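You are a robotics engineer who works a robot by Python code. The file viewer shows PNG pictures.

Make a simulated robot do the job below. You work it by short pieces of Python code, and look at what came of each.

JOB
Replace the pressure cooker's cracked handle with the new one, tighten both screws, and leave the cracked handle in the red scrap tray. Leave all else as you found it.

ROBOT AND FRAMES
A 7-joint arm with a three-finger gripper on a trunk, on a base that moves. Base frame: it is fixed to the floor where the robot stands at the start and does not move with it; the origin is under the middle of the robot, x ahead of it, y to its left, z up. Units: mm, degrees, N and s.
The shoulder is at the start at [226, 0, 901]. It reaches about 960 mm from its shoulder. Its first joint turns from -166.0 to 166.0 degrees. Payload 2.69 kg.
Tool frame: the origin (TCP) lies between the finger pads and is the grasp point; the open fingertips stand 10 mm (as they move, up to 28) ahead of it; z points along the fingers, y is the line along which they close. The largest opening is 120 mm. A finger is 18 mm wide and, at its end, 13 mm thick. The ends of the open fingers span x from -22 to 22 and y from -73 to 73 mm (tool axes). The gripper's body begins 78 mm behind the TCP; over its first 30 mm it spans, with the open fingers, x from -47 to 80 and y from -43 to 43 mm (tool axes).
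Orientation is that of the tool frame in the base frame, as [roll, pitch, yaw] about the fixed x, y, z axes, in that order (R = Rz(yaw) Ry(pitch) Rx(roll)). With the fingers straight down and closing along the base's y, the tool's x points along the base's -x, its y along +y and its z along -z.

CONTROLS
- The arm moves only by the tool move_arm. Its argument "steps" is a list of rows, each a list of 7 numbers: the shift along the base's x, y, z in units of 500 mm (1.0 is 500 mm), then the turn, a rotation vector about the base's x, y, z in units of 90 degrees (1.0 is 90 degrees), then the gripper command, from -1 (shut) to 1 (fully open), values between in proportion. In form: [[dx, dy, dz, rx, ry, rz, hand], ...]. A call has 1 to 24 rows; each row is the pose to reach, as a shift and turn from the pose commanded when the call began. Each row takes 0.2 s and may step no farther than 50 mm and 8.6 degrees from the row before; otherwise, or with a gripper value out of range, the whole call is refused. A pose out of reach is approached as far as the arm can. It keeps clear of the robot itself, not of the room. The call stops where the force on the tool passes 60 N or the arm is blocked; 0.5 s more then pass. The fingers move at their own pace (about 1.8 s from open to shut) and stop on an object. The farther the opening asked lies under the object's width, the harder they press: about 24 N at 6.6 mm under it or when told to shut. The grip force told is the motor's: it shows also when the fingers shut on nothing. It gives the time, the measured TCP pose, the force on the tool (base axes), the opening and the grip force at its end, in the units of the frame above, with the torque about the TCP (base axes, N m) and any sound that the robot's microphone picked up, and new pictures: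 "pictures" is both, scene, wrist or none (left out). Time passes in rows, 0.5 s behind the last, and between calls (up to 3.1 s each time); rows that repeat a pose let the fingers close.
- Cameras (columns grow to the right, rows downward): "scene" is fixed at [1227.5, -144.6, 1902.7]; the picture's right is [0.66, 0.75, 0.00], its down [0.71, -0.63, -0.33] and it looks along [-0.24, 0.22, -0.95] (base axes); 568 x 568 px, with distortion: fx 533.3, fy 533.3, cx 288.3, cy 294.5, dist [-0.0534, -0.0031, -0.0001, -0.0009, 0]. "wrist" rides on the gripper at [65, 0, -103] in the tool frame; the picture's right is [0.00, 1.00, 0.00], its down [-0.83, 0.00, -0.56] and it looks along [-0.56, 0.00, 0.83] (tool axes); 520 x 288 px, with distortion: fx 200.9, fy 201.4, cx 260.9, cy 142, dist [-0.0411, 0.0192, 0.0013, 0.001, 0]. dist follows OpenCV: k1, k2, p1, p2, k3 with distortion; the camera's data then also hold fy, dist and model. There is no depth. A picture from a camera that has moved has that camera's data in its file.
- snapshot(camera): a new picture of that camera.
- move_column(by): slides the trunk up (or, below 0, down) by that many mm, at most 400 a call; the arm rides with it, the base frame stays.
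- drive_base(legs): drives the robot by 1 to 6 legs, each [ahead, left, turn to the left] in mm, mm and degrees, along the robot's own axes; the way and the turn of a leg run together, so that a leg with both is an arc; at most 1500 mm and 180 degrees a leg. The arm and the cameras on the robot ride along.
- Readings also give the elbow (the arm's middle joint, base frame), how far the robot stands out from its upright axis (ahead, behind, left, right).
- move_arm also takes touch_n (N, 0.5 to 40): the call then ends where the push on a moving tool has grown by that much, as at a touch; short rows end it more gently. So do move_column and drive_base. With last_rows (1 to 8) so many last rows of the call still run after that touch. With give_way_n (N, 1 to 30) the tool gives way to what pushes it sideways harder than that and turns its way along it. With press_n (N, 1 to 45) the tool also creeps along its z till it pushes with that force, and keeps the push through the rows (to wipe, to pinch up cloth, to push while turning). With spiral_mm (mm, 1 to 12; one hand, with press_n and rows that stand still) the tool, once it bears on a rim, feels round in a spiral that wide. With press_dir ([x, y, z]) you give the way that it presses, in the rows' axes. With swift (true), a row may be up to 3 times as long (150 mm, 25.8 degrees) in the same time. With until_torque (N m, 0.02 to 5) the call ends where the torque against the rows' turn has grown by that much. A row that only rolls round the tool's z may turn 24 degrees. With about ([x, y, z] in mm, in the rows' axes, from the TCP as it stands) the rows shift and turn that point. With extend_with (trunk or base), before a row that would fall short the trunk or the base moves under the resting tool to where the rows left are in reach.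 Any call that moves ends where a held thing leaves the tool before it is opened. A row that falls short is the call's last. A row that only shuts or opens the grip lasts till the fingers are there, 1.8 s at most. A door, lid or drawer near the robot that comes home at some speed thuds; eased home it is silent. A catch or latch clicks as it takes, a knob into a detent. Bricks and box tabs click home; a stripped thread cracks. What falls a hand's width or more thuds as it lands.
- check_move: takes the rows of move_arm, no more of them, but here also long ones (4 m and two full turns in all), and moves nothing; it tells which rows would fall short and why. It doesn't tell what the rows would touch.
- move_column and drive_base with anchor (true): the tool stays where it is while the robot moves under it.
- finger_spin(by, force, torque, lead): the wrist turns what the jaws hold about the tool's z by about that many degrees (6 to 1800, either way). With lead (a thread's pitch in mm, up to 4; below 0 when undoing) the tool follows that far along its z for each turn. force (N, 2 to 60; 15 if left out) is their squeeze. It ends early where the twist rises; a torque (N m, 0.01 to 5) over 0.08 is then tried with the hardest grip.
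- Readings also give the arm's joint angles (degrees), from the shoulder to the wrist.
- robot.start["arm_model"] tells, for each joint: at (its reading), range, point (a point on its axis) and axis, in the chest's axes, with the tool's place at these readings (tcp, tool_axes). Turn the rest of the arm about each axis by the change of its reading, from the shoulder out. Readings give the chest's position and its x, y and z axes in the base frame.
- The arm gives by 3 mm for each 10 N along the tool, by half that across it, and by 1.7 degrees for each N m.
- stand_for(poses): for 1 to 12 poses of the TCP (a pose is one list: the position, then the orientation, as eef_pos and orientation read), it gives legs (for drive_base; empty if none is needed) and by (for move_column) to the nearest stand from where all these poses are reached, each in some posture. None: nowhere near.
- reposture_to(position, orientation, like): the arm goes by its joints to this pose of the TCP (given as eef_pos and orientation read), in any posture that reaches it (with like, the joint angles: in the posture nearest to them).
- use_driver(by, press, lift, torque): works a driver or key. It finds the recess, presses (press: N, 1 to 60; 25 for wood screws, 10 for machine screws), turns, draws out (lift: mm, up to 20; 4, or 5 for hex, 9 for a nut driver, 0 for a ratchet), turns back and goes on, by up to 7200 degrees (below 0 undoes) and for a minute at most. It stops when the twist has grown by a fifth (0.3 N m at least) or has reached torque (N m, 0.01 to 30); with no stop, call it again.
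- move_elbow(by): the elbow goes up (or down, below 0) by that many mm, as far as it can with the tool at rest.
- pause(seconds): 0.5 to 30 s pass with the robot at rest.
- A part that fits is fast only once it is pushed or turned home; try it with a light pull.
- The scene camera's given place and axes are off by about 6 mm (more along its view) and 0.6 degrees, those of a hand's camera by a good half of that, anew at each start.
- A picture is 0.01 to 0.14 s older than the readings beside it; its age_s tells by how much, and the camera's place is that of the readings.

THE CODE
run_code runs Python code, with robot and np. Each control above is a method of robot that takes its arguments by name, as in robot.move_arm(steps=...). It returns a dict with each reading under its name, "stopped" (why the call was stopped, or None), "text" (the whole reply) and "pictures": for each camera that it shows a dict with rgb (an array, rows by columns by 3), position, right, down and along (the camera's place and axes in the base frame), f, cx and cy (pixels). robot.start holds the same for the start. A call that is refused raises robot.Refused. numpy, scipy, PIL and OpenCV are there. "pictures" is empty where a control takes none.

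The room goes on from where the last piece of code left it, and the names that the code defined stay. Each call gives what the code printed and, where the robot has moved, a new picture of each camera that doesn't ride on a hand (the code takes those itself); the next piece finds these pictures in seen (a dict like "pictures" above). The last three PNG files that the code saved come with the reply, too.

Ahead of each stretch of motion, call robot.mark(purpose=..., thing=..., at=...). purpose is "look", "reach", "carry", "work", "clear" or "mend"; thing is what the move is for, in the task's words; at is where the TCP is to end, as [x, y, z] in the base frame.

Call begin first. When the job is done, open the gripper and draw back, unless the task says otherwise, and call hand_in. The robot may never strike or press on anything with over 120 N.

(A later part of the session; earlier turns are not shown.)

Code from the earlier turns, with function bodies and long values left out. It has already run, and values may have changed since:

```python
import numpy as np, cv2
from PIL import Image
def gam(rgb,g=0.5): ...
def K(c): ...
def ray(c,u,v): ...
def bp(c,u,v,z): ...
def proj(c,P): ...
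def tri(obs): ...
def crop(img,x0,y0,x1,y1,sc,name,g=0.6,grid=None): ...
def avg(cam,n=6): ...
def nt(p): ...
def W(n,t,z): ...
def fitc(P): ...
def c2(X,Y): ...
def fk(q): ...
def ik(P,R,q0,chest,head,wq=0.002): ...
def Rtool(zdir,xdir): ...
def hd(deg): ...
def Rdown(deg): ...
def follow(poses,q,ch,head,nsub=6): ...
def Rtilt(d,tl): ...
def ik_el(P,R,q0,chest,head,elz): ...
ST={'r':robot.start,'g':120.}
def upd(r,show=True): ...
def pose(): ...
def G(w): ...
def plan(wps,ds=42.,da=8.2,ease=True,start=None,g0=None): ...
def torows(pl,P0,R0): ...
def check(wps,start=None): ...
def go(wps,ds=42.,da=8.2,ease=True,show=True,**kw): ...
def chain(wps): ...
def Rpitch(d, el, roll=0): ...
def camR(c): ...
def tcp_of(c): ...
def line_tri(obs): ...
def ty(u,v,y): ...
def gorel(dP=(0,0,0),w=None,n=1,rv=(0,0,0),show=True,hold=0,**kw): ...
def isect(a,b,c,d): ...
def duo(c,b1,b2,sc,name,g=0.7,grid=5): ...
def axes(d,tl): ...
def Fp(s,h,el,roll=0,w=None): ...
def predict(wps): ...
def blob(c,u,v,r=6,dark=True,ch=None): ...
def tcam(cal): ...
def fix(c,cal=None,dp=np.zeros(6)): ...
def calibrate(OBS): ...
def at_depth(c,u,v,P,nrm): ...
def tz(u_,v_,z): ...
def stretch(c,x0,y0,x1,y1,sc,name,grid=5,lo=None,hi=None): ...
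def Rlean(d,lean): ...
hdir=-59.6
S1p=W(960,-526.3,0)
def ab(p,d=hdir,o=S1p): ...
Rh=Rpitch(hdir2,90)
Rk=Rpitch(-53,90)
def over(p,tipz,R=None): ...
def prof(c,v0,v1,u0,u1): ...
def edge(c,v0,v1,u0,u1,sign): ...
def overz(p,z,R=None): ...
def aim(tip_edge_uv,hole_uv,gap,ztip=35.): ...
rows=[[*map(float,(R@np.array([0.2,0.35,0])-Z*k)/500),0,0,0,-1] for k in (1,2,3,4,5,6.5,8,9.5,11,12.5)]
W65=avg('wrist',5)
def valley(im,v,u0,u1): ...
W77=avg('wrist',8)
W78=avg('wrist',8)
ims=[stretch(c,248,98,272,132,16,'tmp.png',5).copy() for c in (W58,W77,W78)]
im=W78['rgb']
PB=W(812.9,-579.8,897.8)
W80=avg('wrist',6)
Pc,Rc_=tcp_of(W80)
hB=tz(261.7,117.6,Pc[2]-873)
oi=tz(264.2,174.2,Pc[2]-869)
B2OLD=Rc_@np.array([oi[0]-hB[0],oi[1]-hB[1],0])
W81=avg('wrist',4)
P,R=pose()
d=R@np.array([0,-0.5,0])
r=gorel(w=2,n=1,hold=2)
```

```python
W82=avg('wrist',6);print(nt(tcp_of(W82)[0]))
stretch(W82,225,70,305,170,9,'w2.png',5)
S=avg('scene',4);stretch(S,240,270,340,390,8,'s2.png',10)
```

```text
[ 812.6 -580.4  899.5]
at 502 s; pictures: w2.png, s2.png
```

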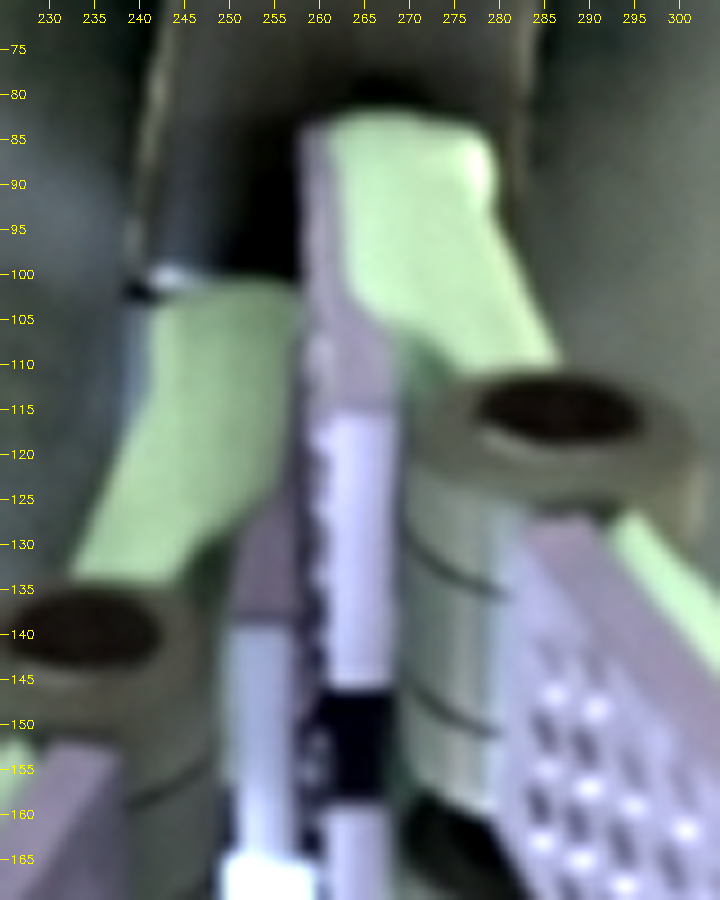

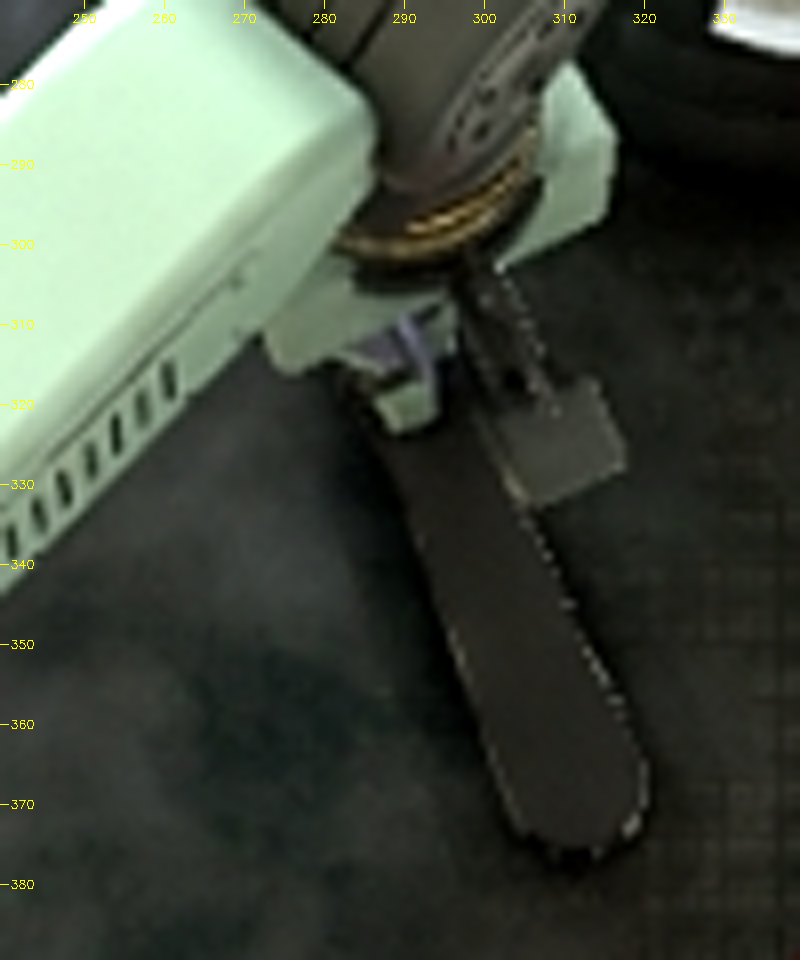

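```python
robot.mark(purpose="mend",thing="second screw",at=list(map(float,PB)))
rows=[[0,0,3.5/500,0,0,0,G(2)],[0,0,3.5/500,0,0,0,G(16)],[0,0,3.5/500,0,0,0,G(16)]]
r=upd(robot.move_arm(steps=rows));ST['g']=16
W83=avg('wrist',6);print(nt(tcp_of(W83)[0]))
stretch(W83,225,85,305,195,9,'w2.png',5)
ims=[stretch(c,240,95,280,165,12,'tmp.png',5).copy() for c in (W81,W83)]
Image.fromarray(np.hstack(ims)).save('m.png')
```

```text
t 503.0 stop None P [ 812.7 -581.3  901.9] z [-0.002  0.    -1.   ] x [ 0.599 -0.801 -0.002] F [ 0.  -0.1 -0.5] M [ 0.05 -0.02 -0.03] w 15.9 0.0 q [39.6, 106.0, -84.4, 115.3, -73.0, 88.1, 110.1] el [ 587.4 -863.6 1136.7]
   extra {'mean force': [0.07, -0.71, 0.02], "joints allow a turn about the tool's z of": [70.0, -280.0]}
[ 812.2 -580.   902.3]
at 503 s; pictures: scene, w2.png, tmp.png, m.png
```

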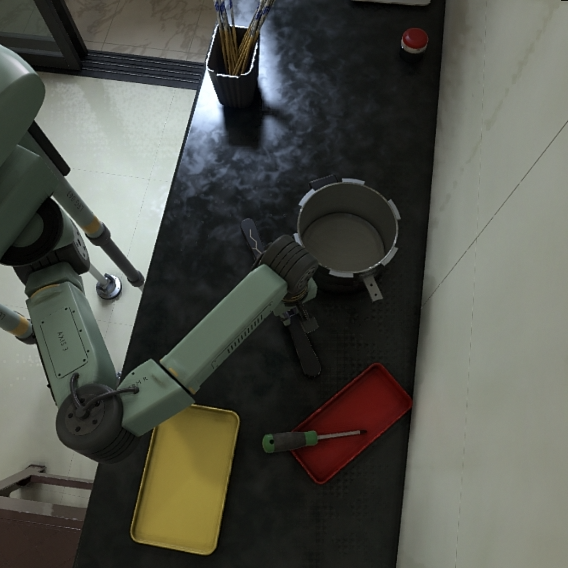

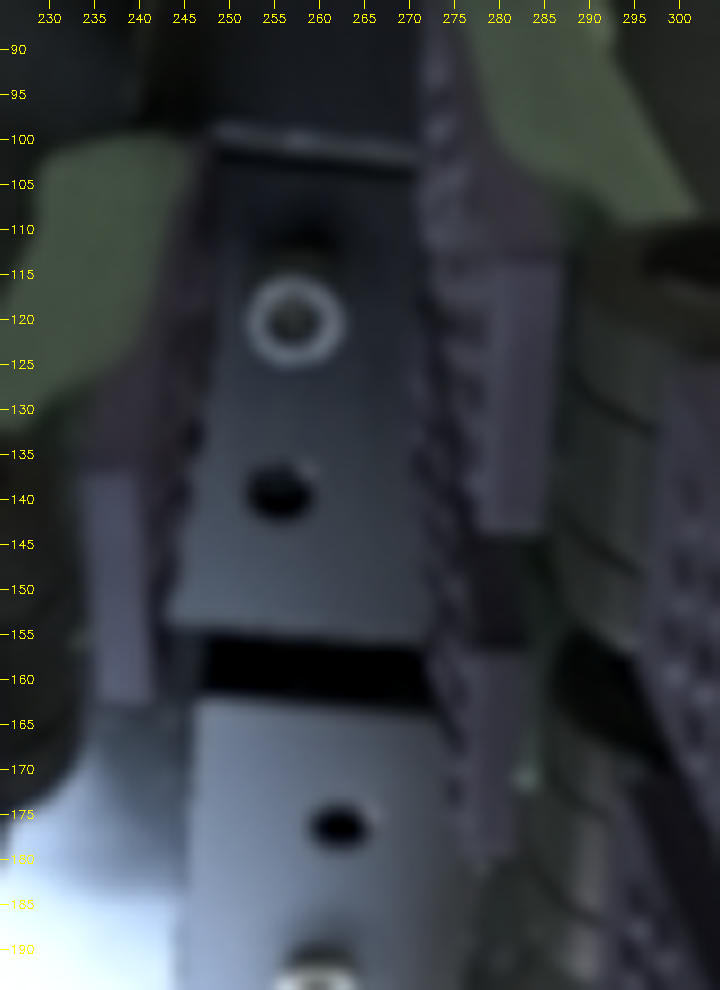

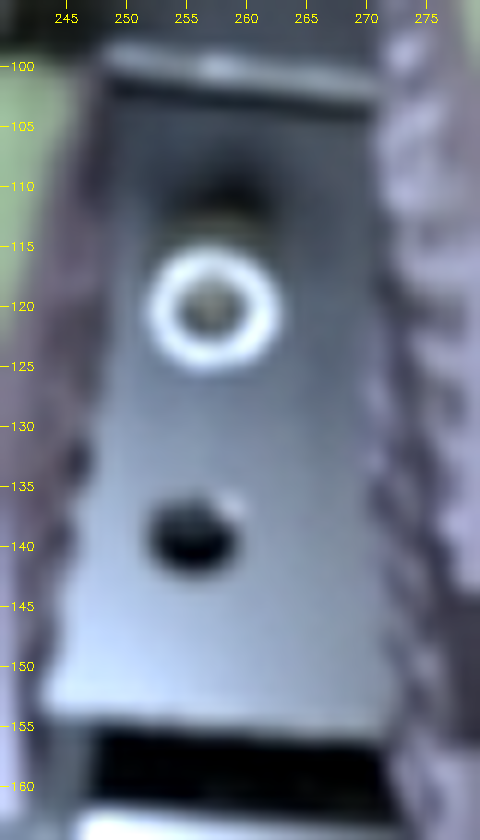

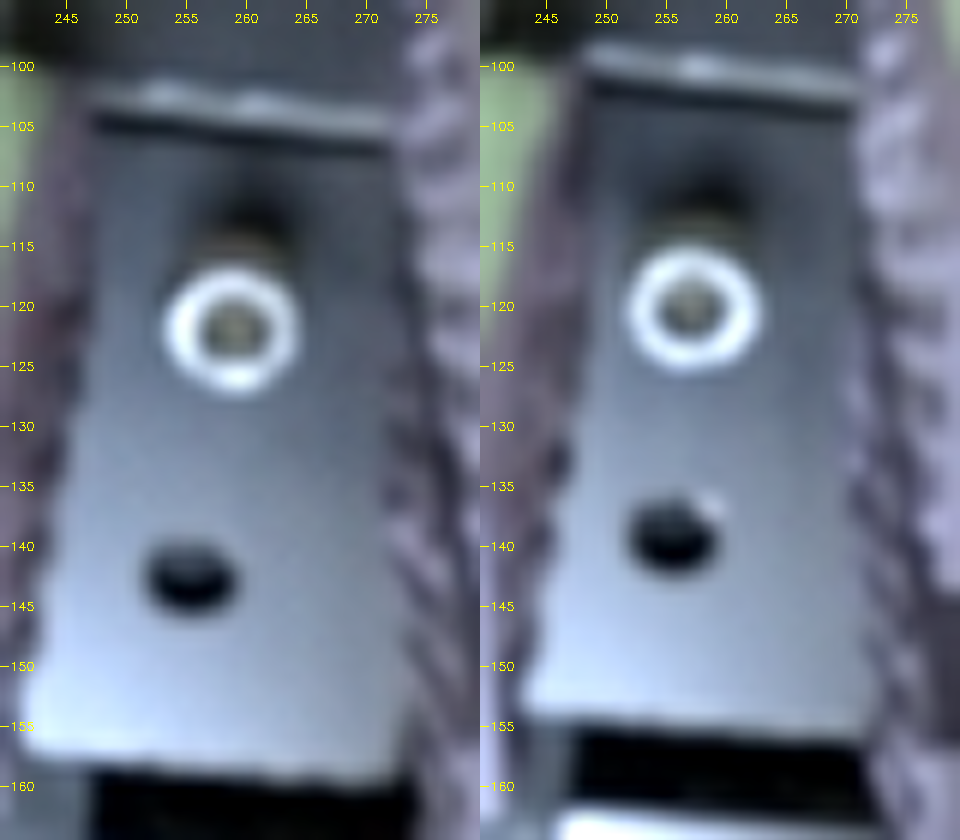

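```python
Pc,Rc_=tcp_of(W83)
hB=tz(257.6,120.0,29.0);print(hB)
d=Rc_@np.array([hB[0]+6.4,hB[1],0]);d[2]=-2
r=gorel(d,n=1,show=False)
r=gorel([0,0,-4.5],n=3,touch_n=3.0)
r=gorel([0,0,-0.7],n=1,hold=1)
W84=avg('wrist',4);print(nt(tcp_of(W84)[0]))
ims=[stretch(c,240,95,280,165,12,'tmp.png',5).copy() for c in (W81,W84)]
Image.fromarray(np.hstack(ims)).save('m.png')
```

```text
[-6.9 -1.5 29. ]
t 505.4 stop stopped in row 3: the force on the tool changed by as much as was asked; the commanded pose now lies on the row's line, as far along as the tool got P [ 814.2 -580.3  898. ] z [-0.002  0.    -1.   ] x [ 0.599 -0.801 -0.002] F [ 0.5 -0.2  1. ] M [-0.04 -0.03  0.02] w 15.9 0.0 q [39.3, 105.8, -84.9, 115.2, -73.4, 87.8, 110.1] el [ 589.1 -863.1 1136.6]
   extra {"joints allow a turn about the tool's z of": [70.0, -280.0], 'stopped in row 3': "the force on the tool changed by as much as was asked; the commanded pose now lies on the row's line, as far along as the tool got"}
t 505.9 stop None P [ 814.3 -580.3  898. ] z [-0.002  0.    -1.   ] x [ 0.599 -0.801 -0.002] F [ 0.3 -0.3  0.3] M [0.01 0.02 0.03] w 15.9 0.1 q [39.3, 105.8, -84.9, 115.2, -73.4, 87.8, 110.1] el [ 589.1 -863.1 1136.6]
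   extra {"joints allow a turn about the tool's z of": [70.0, -280.0]}
[ 813.8 -580.   897.3]
at 506 s; pictures: scene, tmp.png, m.png
```

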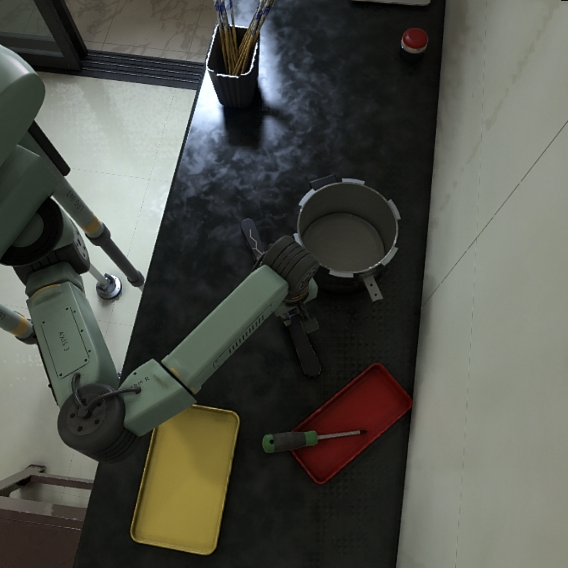

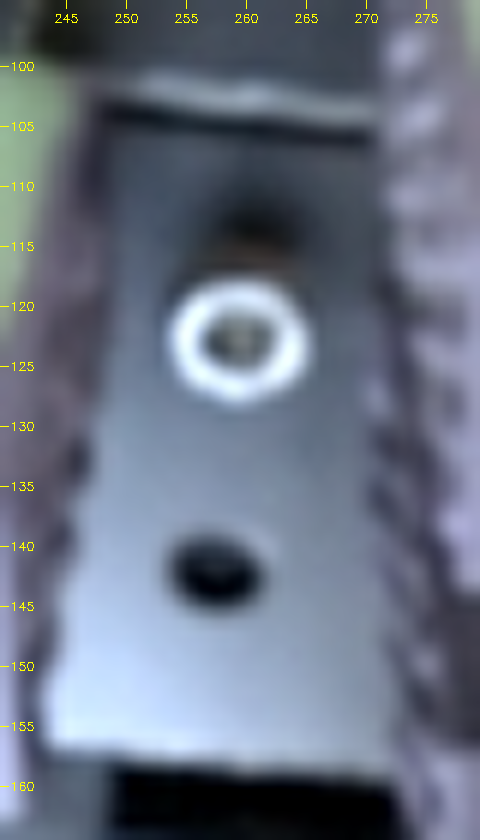

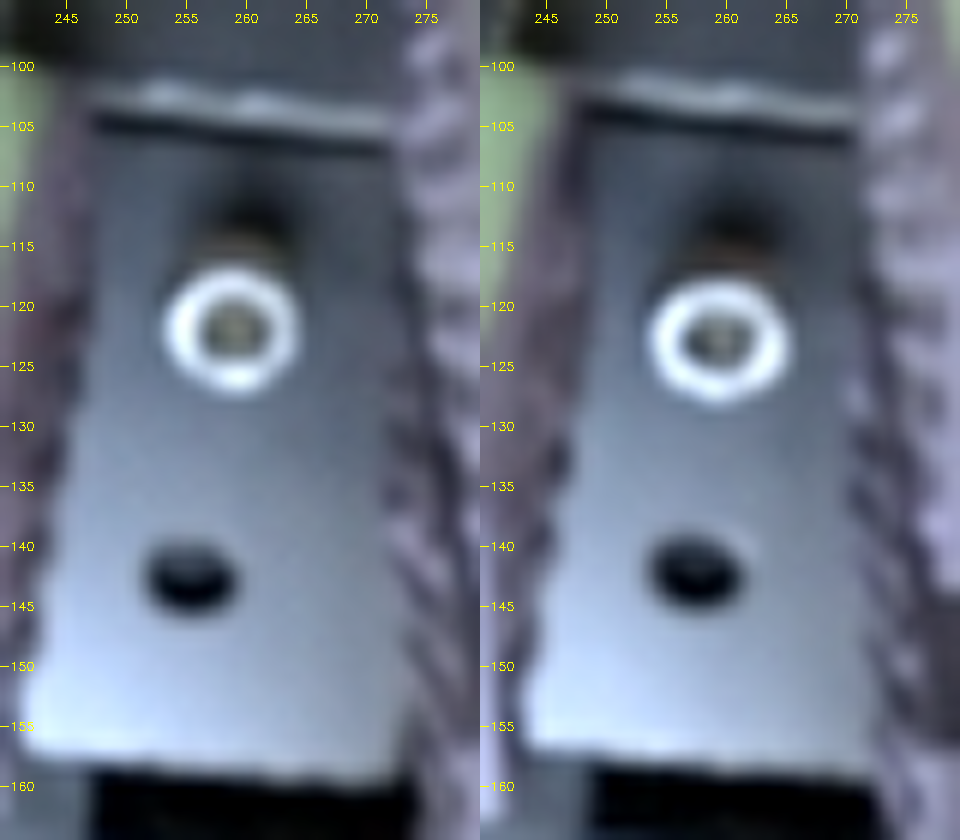

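```python
P,R=pose()
d=R@np.array([-0.4,0,0]);d[2]=-0.7
rows=[[*map(float,d/500),0,0,0,G(16)],[*map(float,d/500),0,0,0,G(5)],[*map(float,d/500),0,0,0,G(5)],[*map(float,d/500),0,0,0,G(5)]]
r=upd(robot.move_arm(steps=rows));ST['g']=5
W85=avg('wrist',4);print(nt(tcp_of(W85)[0]))
ims=[stretch(c,240,95,280,165,12,'tmp.png',5).copy() for c in (W84,W85)]
Image.fromarray(np.hstack(ims)).save('m.png')
```

```text
t 507.2 stop None P [ 813.2 -578.5  897.7] z [-0.002  0.    -1.   ] x [ 0.599 -0.801 -0.002] F [ 0.3 -0.4  0.3] M [ 0.   -0.03 -0.02] w 9.0 16.4 q [39.2, 105.8, -85.0, 115.3, -73.5, 87.7, 110.3] el [ 587.9 -863.3 1138.5]
   extra {'mean force': [0.4, -0.38, -0.14], "joints allow a turn about the tool's z of": [70.0, -280.0]}
[ 814.2 -579.7  897.6]
at 507 s; pictures: scene, tmp.png, m.png
```

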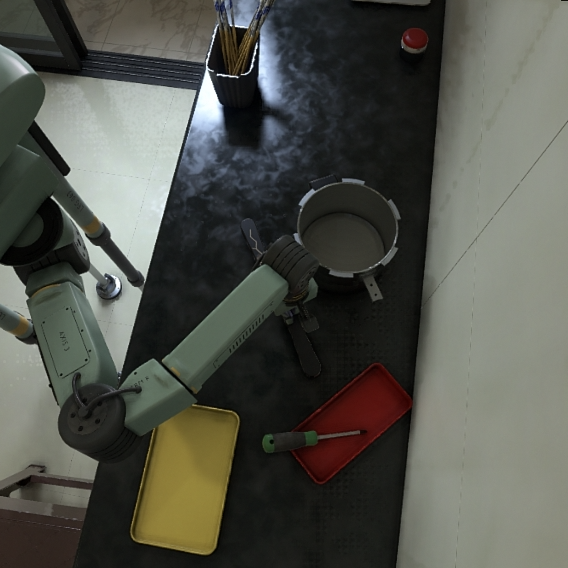

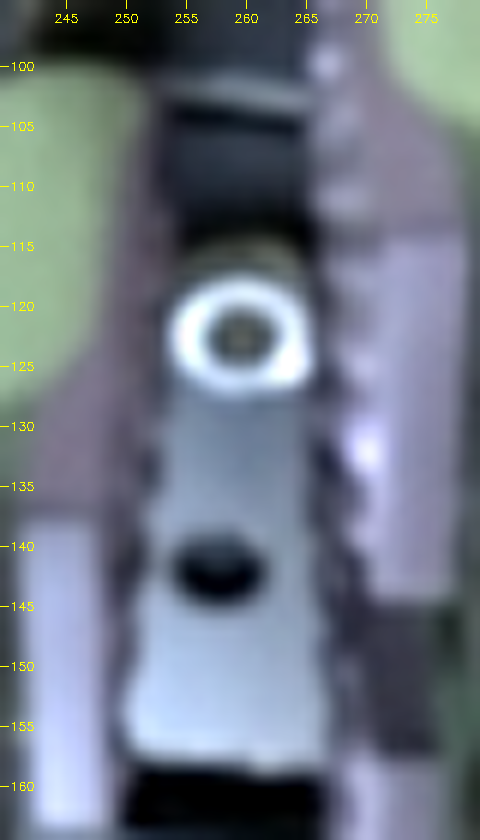

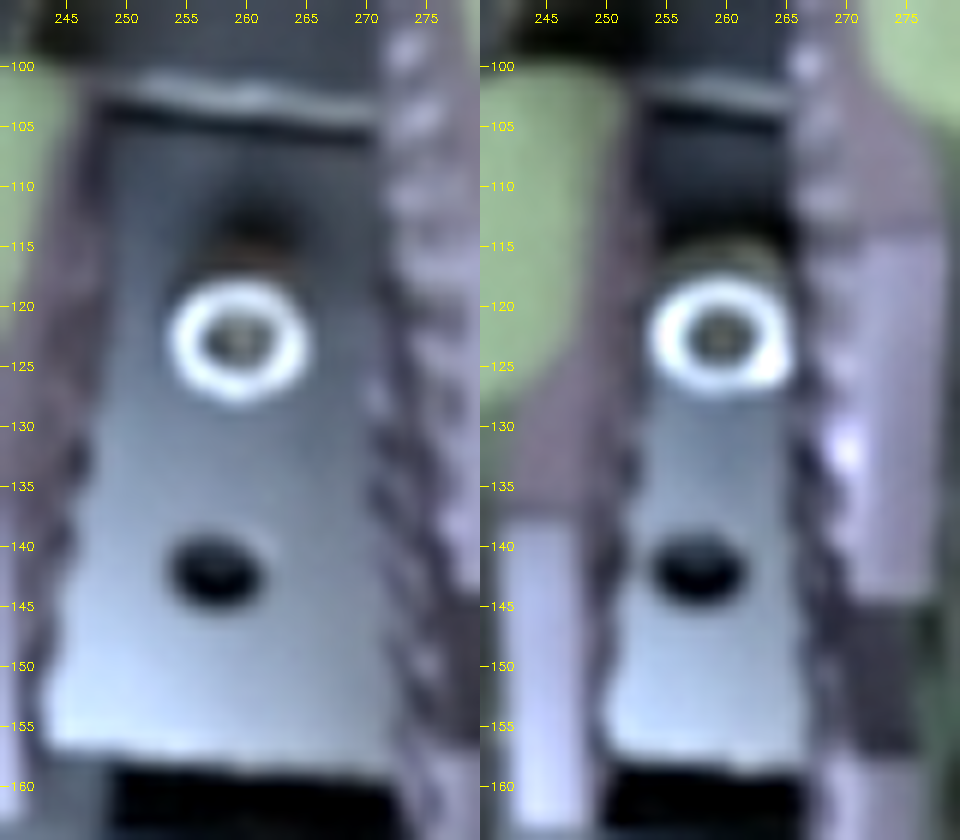

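```python
P,R=pose()
Pc,Rc_=tcp_of(W83)
oi=tz(262.2,176.5,33.0);hB=tz(257.2,120.2,29.0);B2OLD=Rc_@np.array([oi[0]-hB[0],oi[1]-hB[1],0]);print(nt(B2OLD))
robot.mark(purpose="carry",thing="second screw",at=list(map(float,P+B2OLD)))
rows=[np.array([0,0,6.]),np.array([0,0,15.]),np.array([0,0,22.])+B2OLD*0.2,np.array([0,0,23.])+B2OLD*0.55,np.array([0,0,21.])+B2OLD*0.88,np.array([0,0,19.])+B2OLD]
r=upd(robot.move_arm(steps=[[*map(float,x/500),0,0,0,G(5)] for x in rows]))
W86=avg('wrist',8);Pc=tcp_of(W86)[0];print(nt(Pc))
ims=[stretch(c,248,98,272,140,16,'tmp.png',5).copy() for c in (W77,W86)]
Image.fromarray(np.hstack(ims)).save('m.png')
im=W86['rgb'];print('    ',np.arange(254,268))
for v in range(102,118): print(v,np.round(im[v,254:268].mean(1)).astype(int))
```

```text
[-39.6  46.3  -0. ]
t 508.9 stop None P [ 772.8 -534.2  916.1] z [-0.001 -0.001 -1.   ] x [ 0.599 -0.801  0.   ] F [-1.  -0.6 -0.3] M [-0.02  0.02 -0.02] w 9.0 16.9 q [37.0, 109.0, -81.6, 121.5, -69.5, 87.0, 119.2] el [ 595.9 -849.  1158.7]
   extra {"joints allow a turn about the tool's z of": [60.0, -290.0]}
[ 772.3 -533.5  916.7]
     [254 255 256 257 258 259 260 261 262 263 264 265 266 267]
102 [37 40 41 39 39 38 36 35 35 35 34 35 42 46]
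103 [34 40 42 40 39 38 38 36 36 36 36 37 42 48]
104 [32 41 42 41 41 40 39 37 37 37 37 40 48 55]
105 [33 41 44 43 44 44 42 39 38 38 38 42 52 60]
106 [32 41 41 41 44 48 51 52 44 39 38 42 52 57]
107 [30 34 31 26 29 37 52 62 52 41 38 39 44 48]
108 [24 23 15  7  8 16 31 44 45 42 41 39 38 40]
109 [17 13  4  1  1  2  6 19 33 42 42 39 38 41]
110 [17 13  4  2  5 10 12 14 27 39 42 40 42 48]
111 [19 14  6  9 20 28 30 28 32 40 41 42 47 56]
112 [26 20 13 20 32 38 40 40 44 46 43 42 49 57]
113 [34 31 27 30 37 40 41 45 53 53 45 41 44 49]
114 [36 41 39 37 39 40 41 47 56 54 45 41 41 43]
115 [37 44 45 43 42 42 42 48 55 54 46 41 42 45]
116 [37 44 45 43 42 41 40 45 51 53 49 43 44 49]
117 [36 40 40 39 39 42 43 42 46 50 50 46 44 51]
at 509 s; pictures: scene, tmp.png, m.png
```

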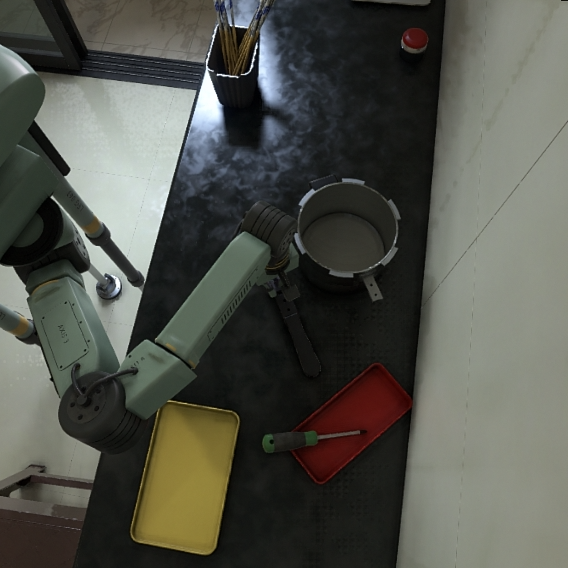

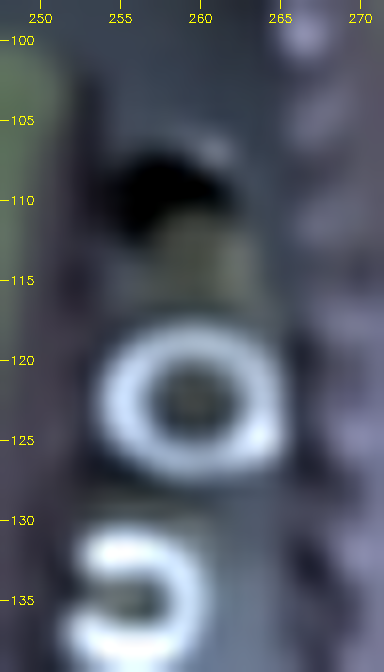

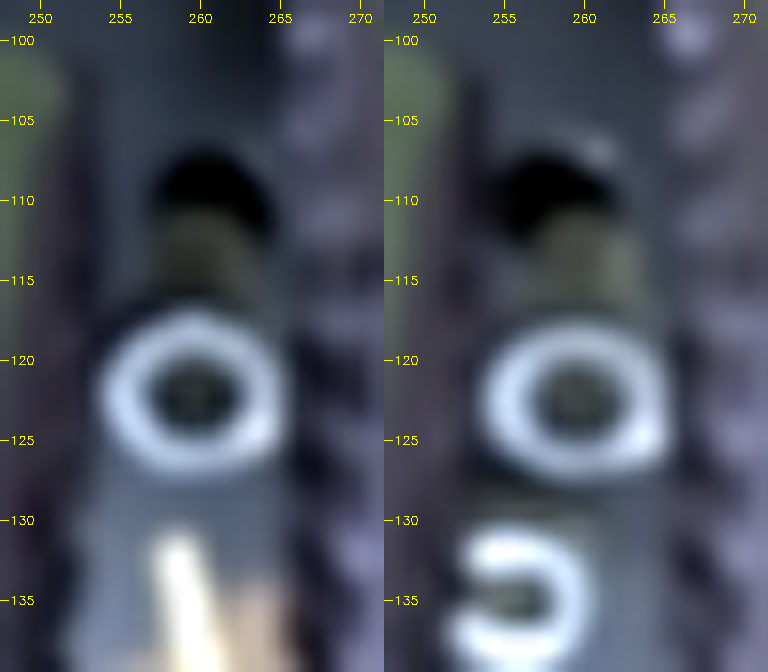

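```python
d0=aim((260.0,110.4),(257.8,110.9),7.2,39.8);print(d0)
Pc,Rc_=tcp_of(W86)
d=Rc_@(d0);d[2]=-5
r=gorel(d,n=2,touch_n=1.5)
W87=avg('wrist',8);Pc=tcp_of(W87)[0];print(nt(Pc))
ims=[stretch(c,248,98,272,132,16,'tmp.png',5).copy() for c in (W78,W87)]
Image.fromarray(np.hstack(ims)).save('m.png')
im=W87['rgb'];print('    ',np.arange(254,268))
for v in range(104,116): print(v,np.round(im[v,254:268].mean(1)).astype(int))
```

```text
tip [-6.5  0.2 39.8] hole [-7.8 -1.7 47. ]
[-1.3 -1.9  0. ]
t 509.7 stop None P [ 773.7 -530.6  912. ] z [-0.002  0.    -1.   ] x [ 0.599 -0.801 -0.002] F [-0.7 -0.2  0.1] M [ 0.01 -0.02  0.03] w 9.0 16.3 q [36.5, 108.8, -82.3, 121.4, -69.9, 86.6, 119.5] el [ 598.1 -847.7 1156.6]
   extra {"joints allow a turn about the tool's z of": [60.0, -290.0]}
[ 773.9 -532.6  911.4]
     [254 255 256 257 258 259 260 261 262 263 264 265 266 267]
104 [31 37 37 35 31 28 23 19 19 20 23 30 42 53]
105 [31 38 39 36 32 28 23 20 21 23 26 33 47 57]
106 [32 39 39 36 33 29 26 27 28 28 30 35 47 53]
107 [32 39 40 36 32 27 27 34 34 33 33 35 39 43]
108 [31 39 40 36 26 17 15 20 21 25 34 38 35 34]
109 [32 39 39 31 19  6  2  2  3 13 32 44 39 35]
110 [32 40 38 28 17 12 10  8  3  4 25 42 44 43]
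111 [33 40 38 30 26 27 28 25 19 10 17 35 47 52]
112 [35 40 40 36 36 38 39 39 36 25 18 31 45 52]
113 [38 42 42 40 39 40 41 45 48 38 26 33 41 46]
114 [37 42 44 42 40 40 41 47 53 46 36 37 40 43]
115 [37 43 44 43 42 41 41 47 53 51 43 40 42 45]
at 510 s; pictures: scene, tmp.png, m.png
```

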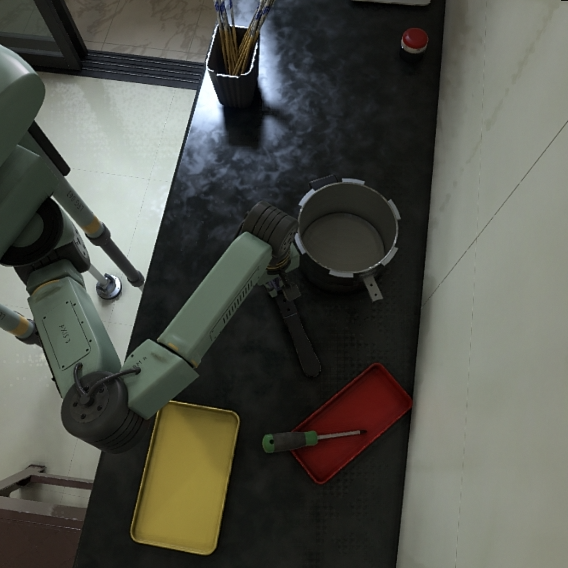

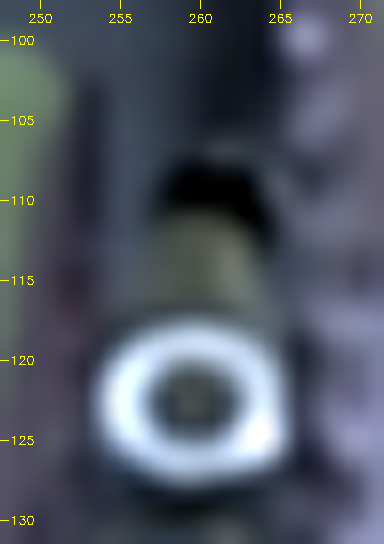

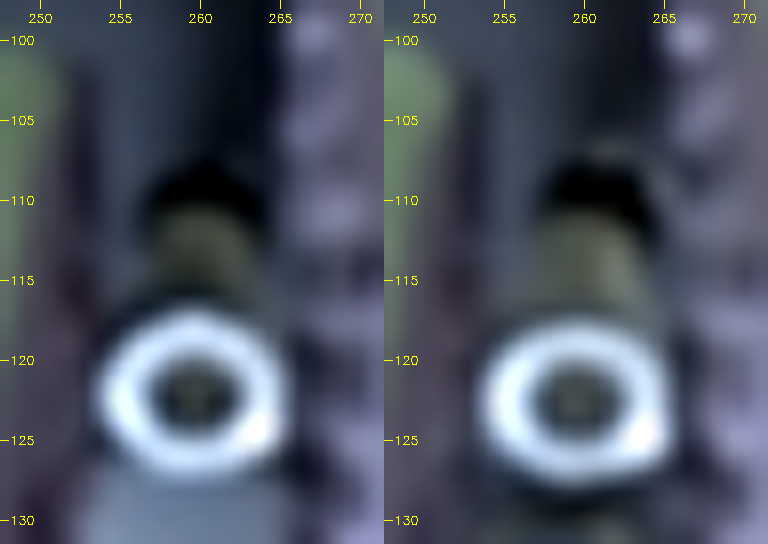

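```python
P,R=pose()
d=R@np.array([0,0.5,0]);d[2]=0
rows=[[*map(float,(d+[0,0,-z])/500),0,0,0,G(5)] for z in (0.6,2,3.5,5,7,9,11,12.6)]
r=upd(robot.move_arm(steps=rows,touch_n=1.5))
W88=avg('wrist',6);Pc=tcp_of(W88)[0];print(nt(Pc))
stretch(W88,235,85,285,155,12,'w2.png',5)
```

```text
t 511.7 stop None P [ 773.7 -531.1  899.2] z [-0.002  0.    -1.   ] x [ 0.599 -0.801 -0.002] F [0.3 0.7 0. ] M [-0.01 -0.04  0.  ] w 9.0 16.6 q [36.3, 108.1, -83.9, 122.1, -71.4, 85.5, 119.8] el [ 600.6 -846.9 1150.2]
   extra {"joints allow a turn about the tool's z of": [50.0, -290.0]}
[ 773.4 -531.6  898.7]
at 512 s; pictures: scene, w2.png
```

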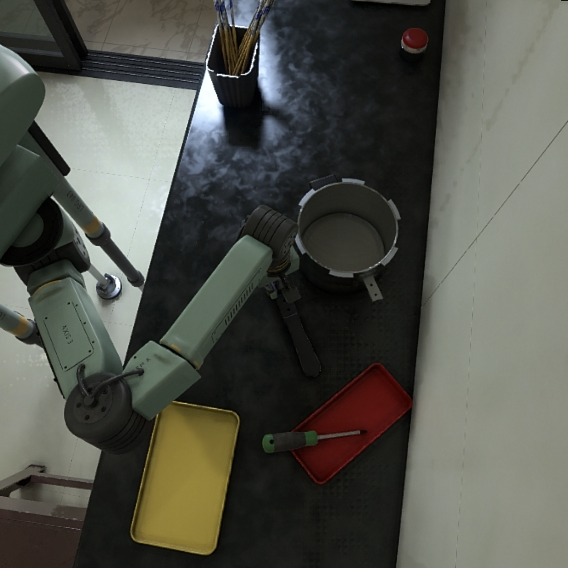

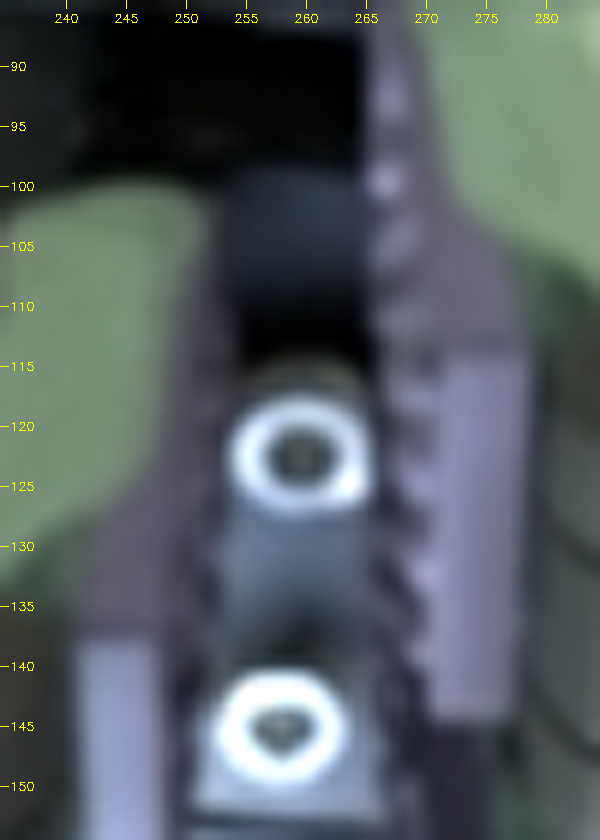

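```python
PARK_B=W(773.5,-531.4,898)
PN=W(798.6,-557.7,881.5)+19.2*hd(-59.2)
robot.mark(purpose="clear",thing="second screw",at=list(map(float,pose()[0]+[0,0,10])))
ST['g']=11
r=gorel(w=18,n=1,hold=1,show=False)
robot.mark(purpose="reach",thing="new handle",at=list(map(float,PN)))
P,R=pose()
Pa=PN.copy();Pa[2]=901
r=go([(P+[0,0,9],R,20),((P+Pa)/2+[0,0,10],Rpitch(-56,90),36),(Pa,Rh,45)],ds=16)
W89=avg('wrist',6);Pc=tcp_of(W89)[0];print(nt(Pc))
crop(W89,160,0,360,230,4,'w.png',0.6,10)
stretch(W89,225,85,305,205,8,'w2.png',5)
```

```text
t 514.5 stop None P [ 806.8 -573.4  901.1] z [-0.001  0.001 -1.   ] x [ 0.514 -0.858 -0.002] F [-0.7  0.8  0.1] M [0.   0.04 0.01] w 44.8 0.0 q [39.5, 107.2, -85.0, 116.3, -72.3, 86.7, 116.8] el [ 587.6 -861.7 1146.2]
   extra {"joints allow a turn about the tool's z of": [60.0, -290.0]}
[ 808.1 -574.8  900.9]
at 515 s; pictures: scene, w.png, w2.png
```

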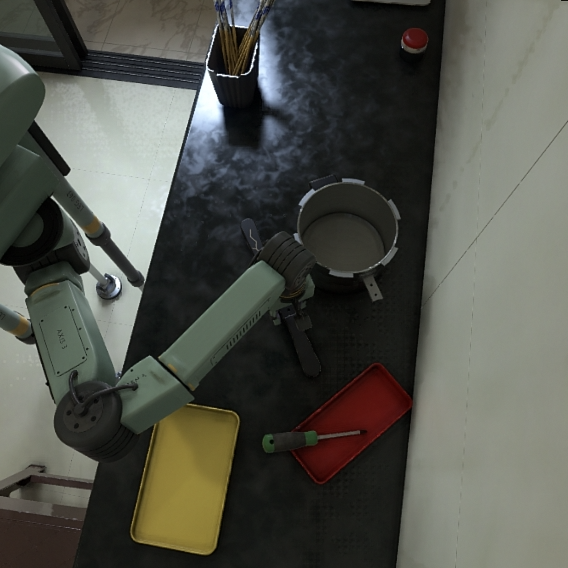

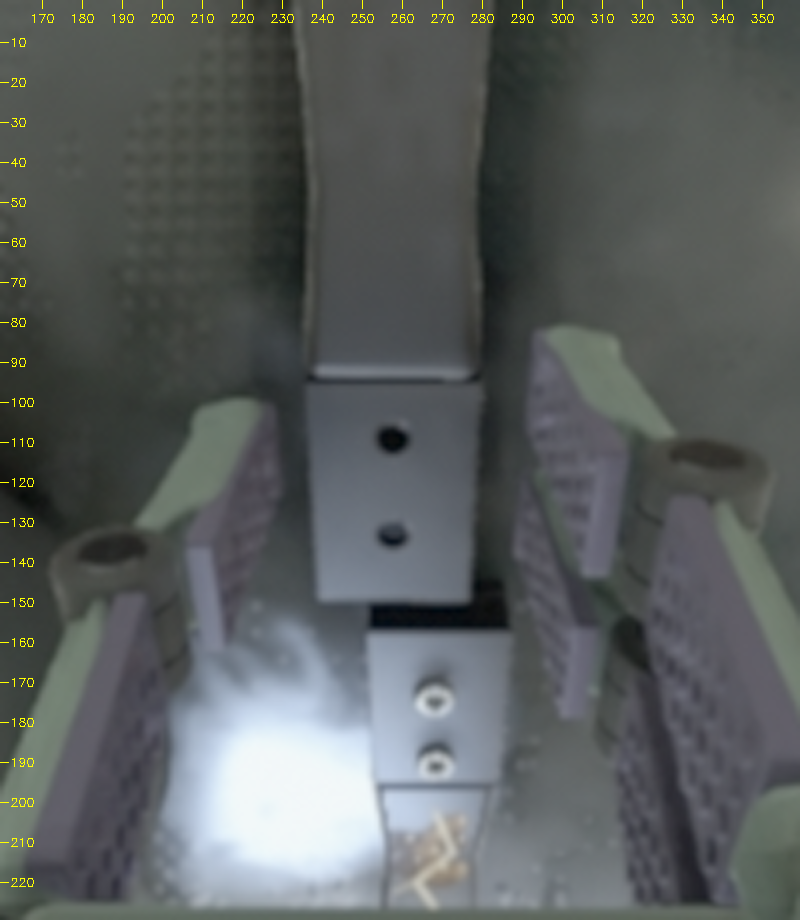

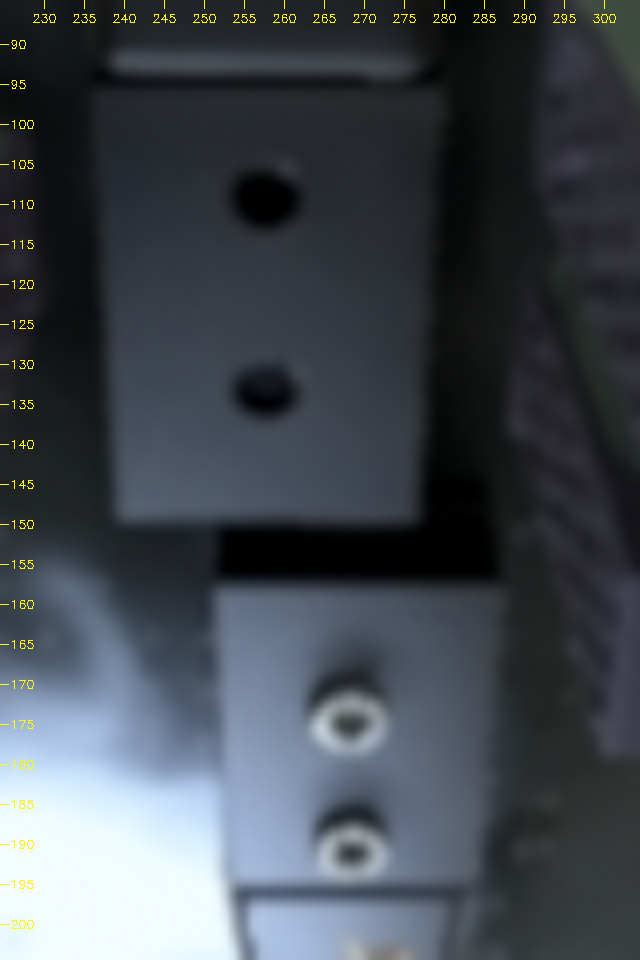

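```python
Pc,Rc_=tcp_of(W89)
zt=Pc[2]-869
h1=tz(257.7,109.3,zt);h2=tz(257.7,133.3,zt);print(h1,h2,tz(258,150,zt))
m=(h1+h2)/2-np.array([-8.6,0,12.2])
d=Rc_@np.array([m[0],m[1],0]);d[2]=-m[2]
print(nt(d))
rows=[[*map(float,(d*[1,1,k])/500),0,0,0,G(w)] for k,w in ((0.3,44),(0.7,42),(1,40))]
r=upd(robot.move_arm(steps=rows,touch_n=6));ST['g']=40
if not r['stopped']:
    r=gorel(w=0,n=1,hold=2)
W90=avg('wrist',6);Pc=tcp_of(W90)[0];print(nt(Pc))
ims=[stretch(c,225,85,295,180,8,'tmp.png',5).copy() for c in (W65,W90)]
Image.fromarray(np.hstack(ims)).save('m.png')
```

```text
[ 0.5 -1.5 31.9] [-20.3  -1.6  31.9] [-36.7  -1.5  31.9]
[  0.7   1.9 -19.7]
t 516.4 stop None P [ 810.1 -571.8  881.1] z [-0.002  0.001 -1.   ] x [ 0.514 -0.858 -0.002] F [-0.2 -0.5  0. ] M [ 0.02  0.01 -0.01] w 40.1 0.1 q [38.7, 106.1, -87.5, 116.7, -74.4, 85.1, 117.4] el [ 593.9 -858.3 1136.2]
   extra {"joints allow a turn about the tool's z of": [60.0, -290.0]}
t 517.6 stop None P [ 809.9 -572.1  881.2] z [-0.002  0.001 -1.   ] x [ 0.514 -0.858 -0.002] F [-0.3 -0.2  0.4] M [0.   0.04 0.01] w 32.1 23.6 q [38.7, 106.1, -87.5, 116.7, -74.4, 85.1, 117.5] el [ 594.5 -859.  1136.9]
   extra {'mean force': [-0.05, -0.44, 0.19], "joints allow a turn about the tool's z of": [60.0, -290.0]}
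[ 809.1 -573.   879.5]
at 518 s; pictures: scene, tmp.png, m.png
```

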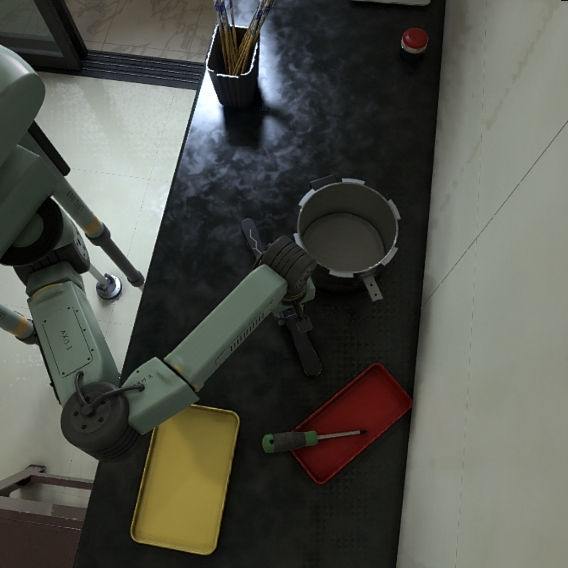

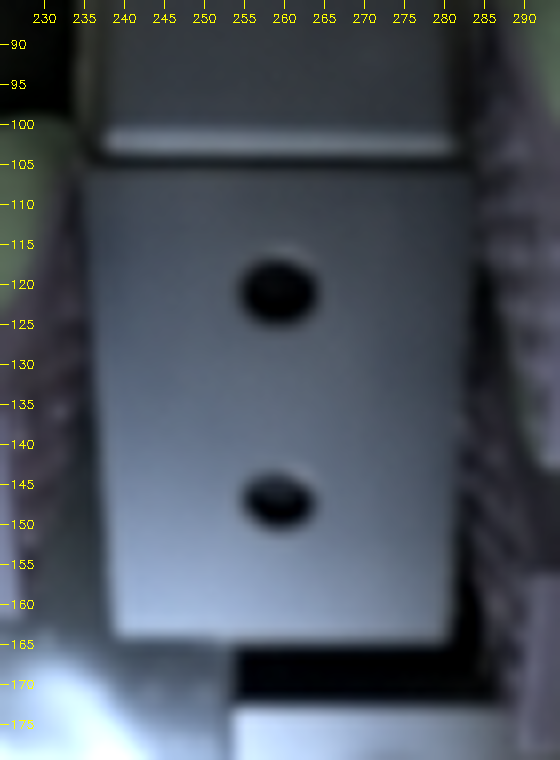

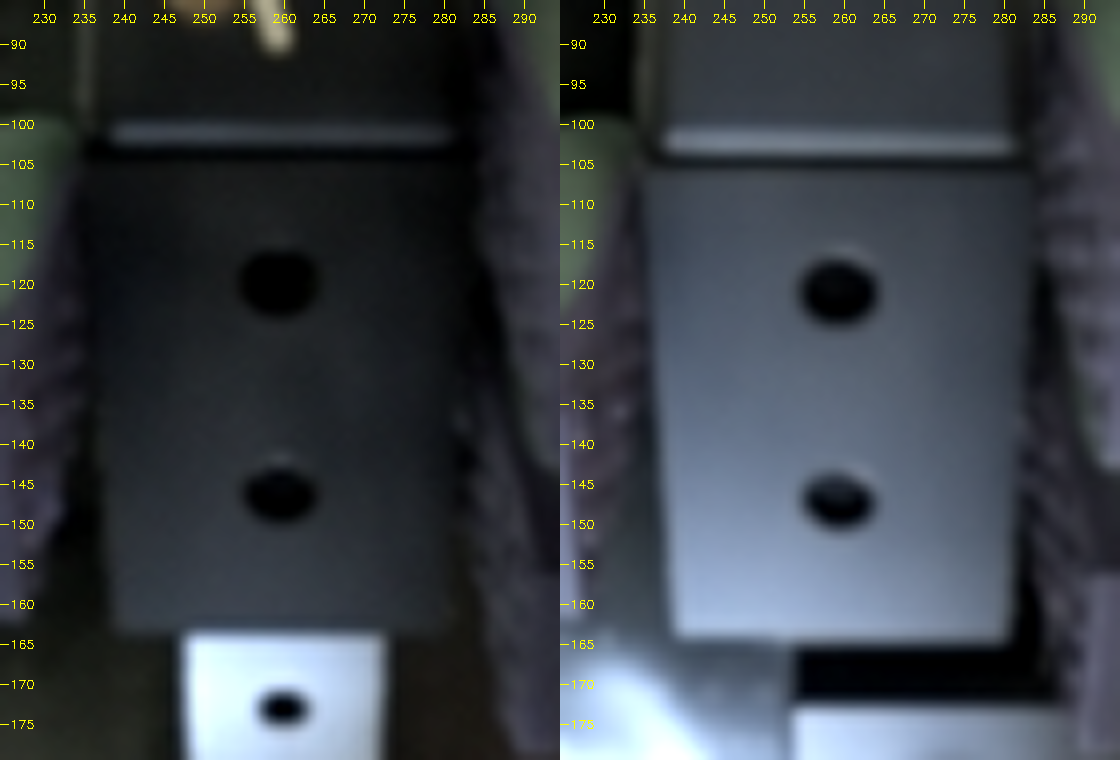

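```python
def abP(a,b,z): 
    p=S1p+a*hd(hdir)+b*hd(hdir+90);p=np.array(p,float);p[2]=z;return p
print(ab(abP(72,1,971)))
robot.mark(purpose="carry",thing="new handle",at=list(map(float,abP(21.5,0.8,971.5))))
ST['g']=0
P,R=pose()
wps=[(P+3*hd(-59.2)+[0,0,28],Rh,0),(W(860,-600,965),Rh,0),(W(940,-606,995),Rh,0),(abP(72.5,-9,989),Rh,0)]
print(chain(wps))
r=go(wps,ds=36)
W91=avg('wrist',6);Pc=tcp_of(W91)[0];print(ab(Pc))
stretch(W91,215,85,315,225,7,'w2.png',5)
```

```text
[ 72.   1. 971.]
every row is in reach
t 519.6 stop None P [ 988.  -592.8  989.5] z [ 0.002  0.001 -1.   ] x [ 0.506 -0.863 -0.   ] F [-0.3 -0.1 -1.4] M [0.04 0.05 0.01] w 32.1 23.5 q [17.2, 109.9, -88.3, 68.1, -72.1, 98.6, 92.7] el [ 671.8 -759.4 1161.2]
   extra {"joints allow a turn about the tool's z of": [80.0, -260.0]}
[ 72.6 -11.  988.5]
at 520 s; pictures: scene, w2.png
```

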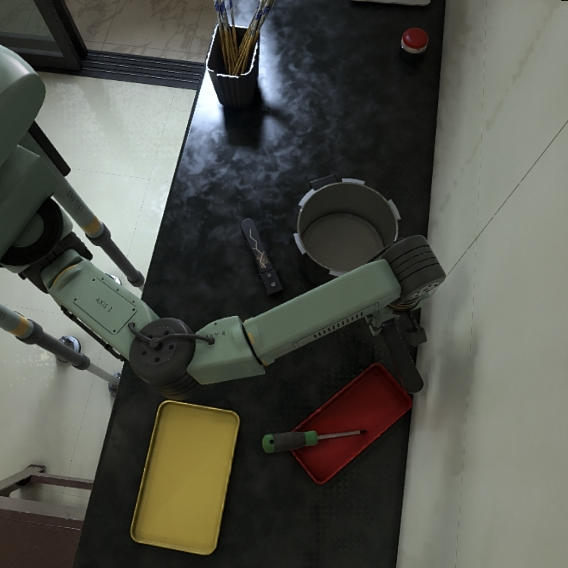

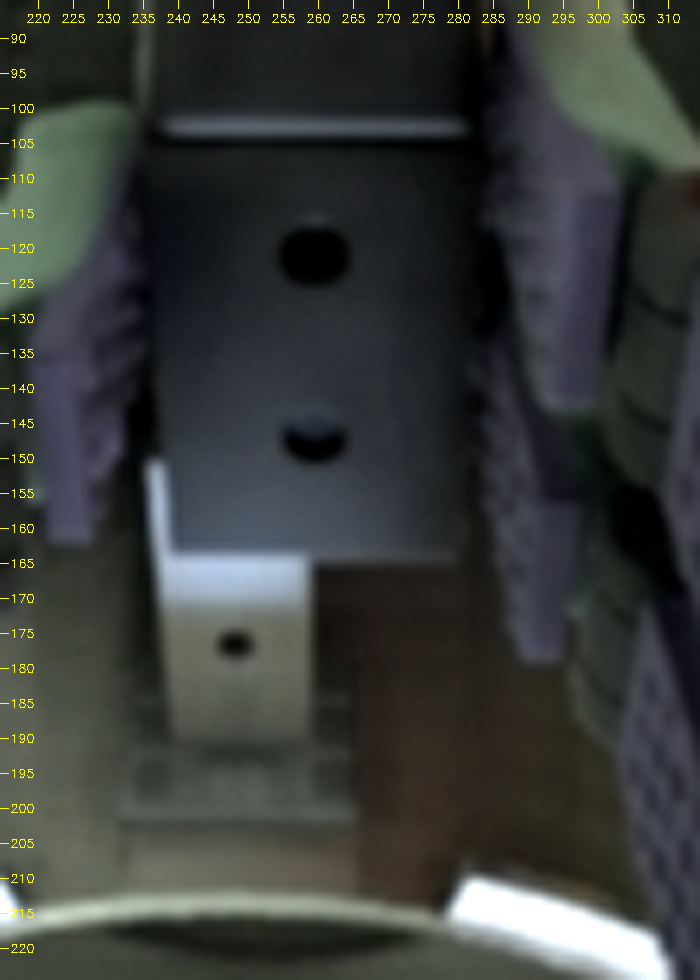

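```python
for zt in (34,36,38):
    print(zt,'corner',tz(235.7,150.5,zt),'inner',tz(248.1,176.6,zt),'root',tz(248.5,190.5,zt),'sides',tz(237.7,170,zt),tz(259,170,zt))
print('ref: end -40.4, y -10/10.6, inner',tz(260,190.7,18),'root',tz(260,205,18))
ims=[crop(c,180,140,340,230,6,'tmp.png',0.6,10).copy() for c in (W65,W91)]
Image.fromarray(np.vstack(ims)).save('m.png')
```

```text
34 corner [-38.8 -20.7  34. ] inner [-69. -11.  34.] root [-87.7 -11.3  34. ] sides [-60.9 -20.3  34. ] [-60.8  -0.7  34. ]
36 corner [-40.2 -21.   36. ] inner [-70.9 -11.2  36. ] root [-89.9 -11.4  36. ] sides [-62.6 -20.6  36. ] [-62.6  -0.7  36. ]
38 corner [-41.7 -21.3  38. ] inner [-72.8 -11.4  38. ] root [-92.  -11.6  38. ] sides [-64.4 -20.9  38. ] [-64.3  -0.8  38. ]
ref: end -40.4, y -10/10.6, inner [-70.7   0.3  18. ] root [-89.9   0.3  18. ]
at 520 s; pictures: tmp.png, m.png
```

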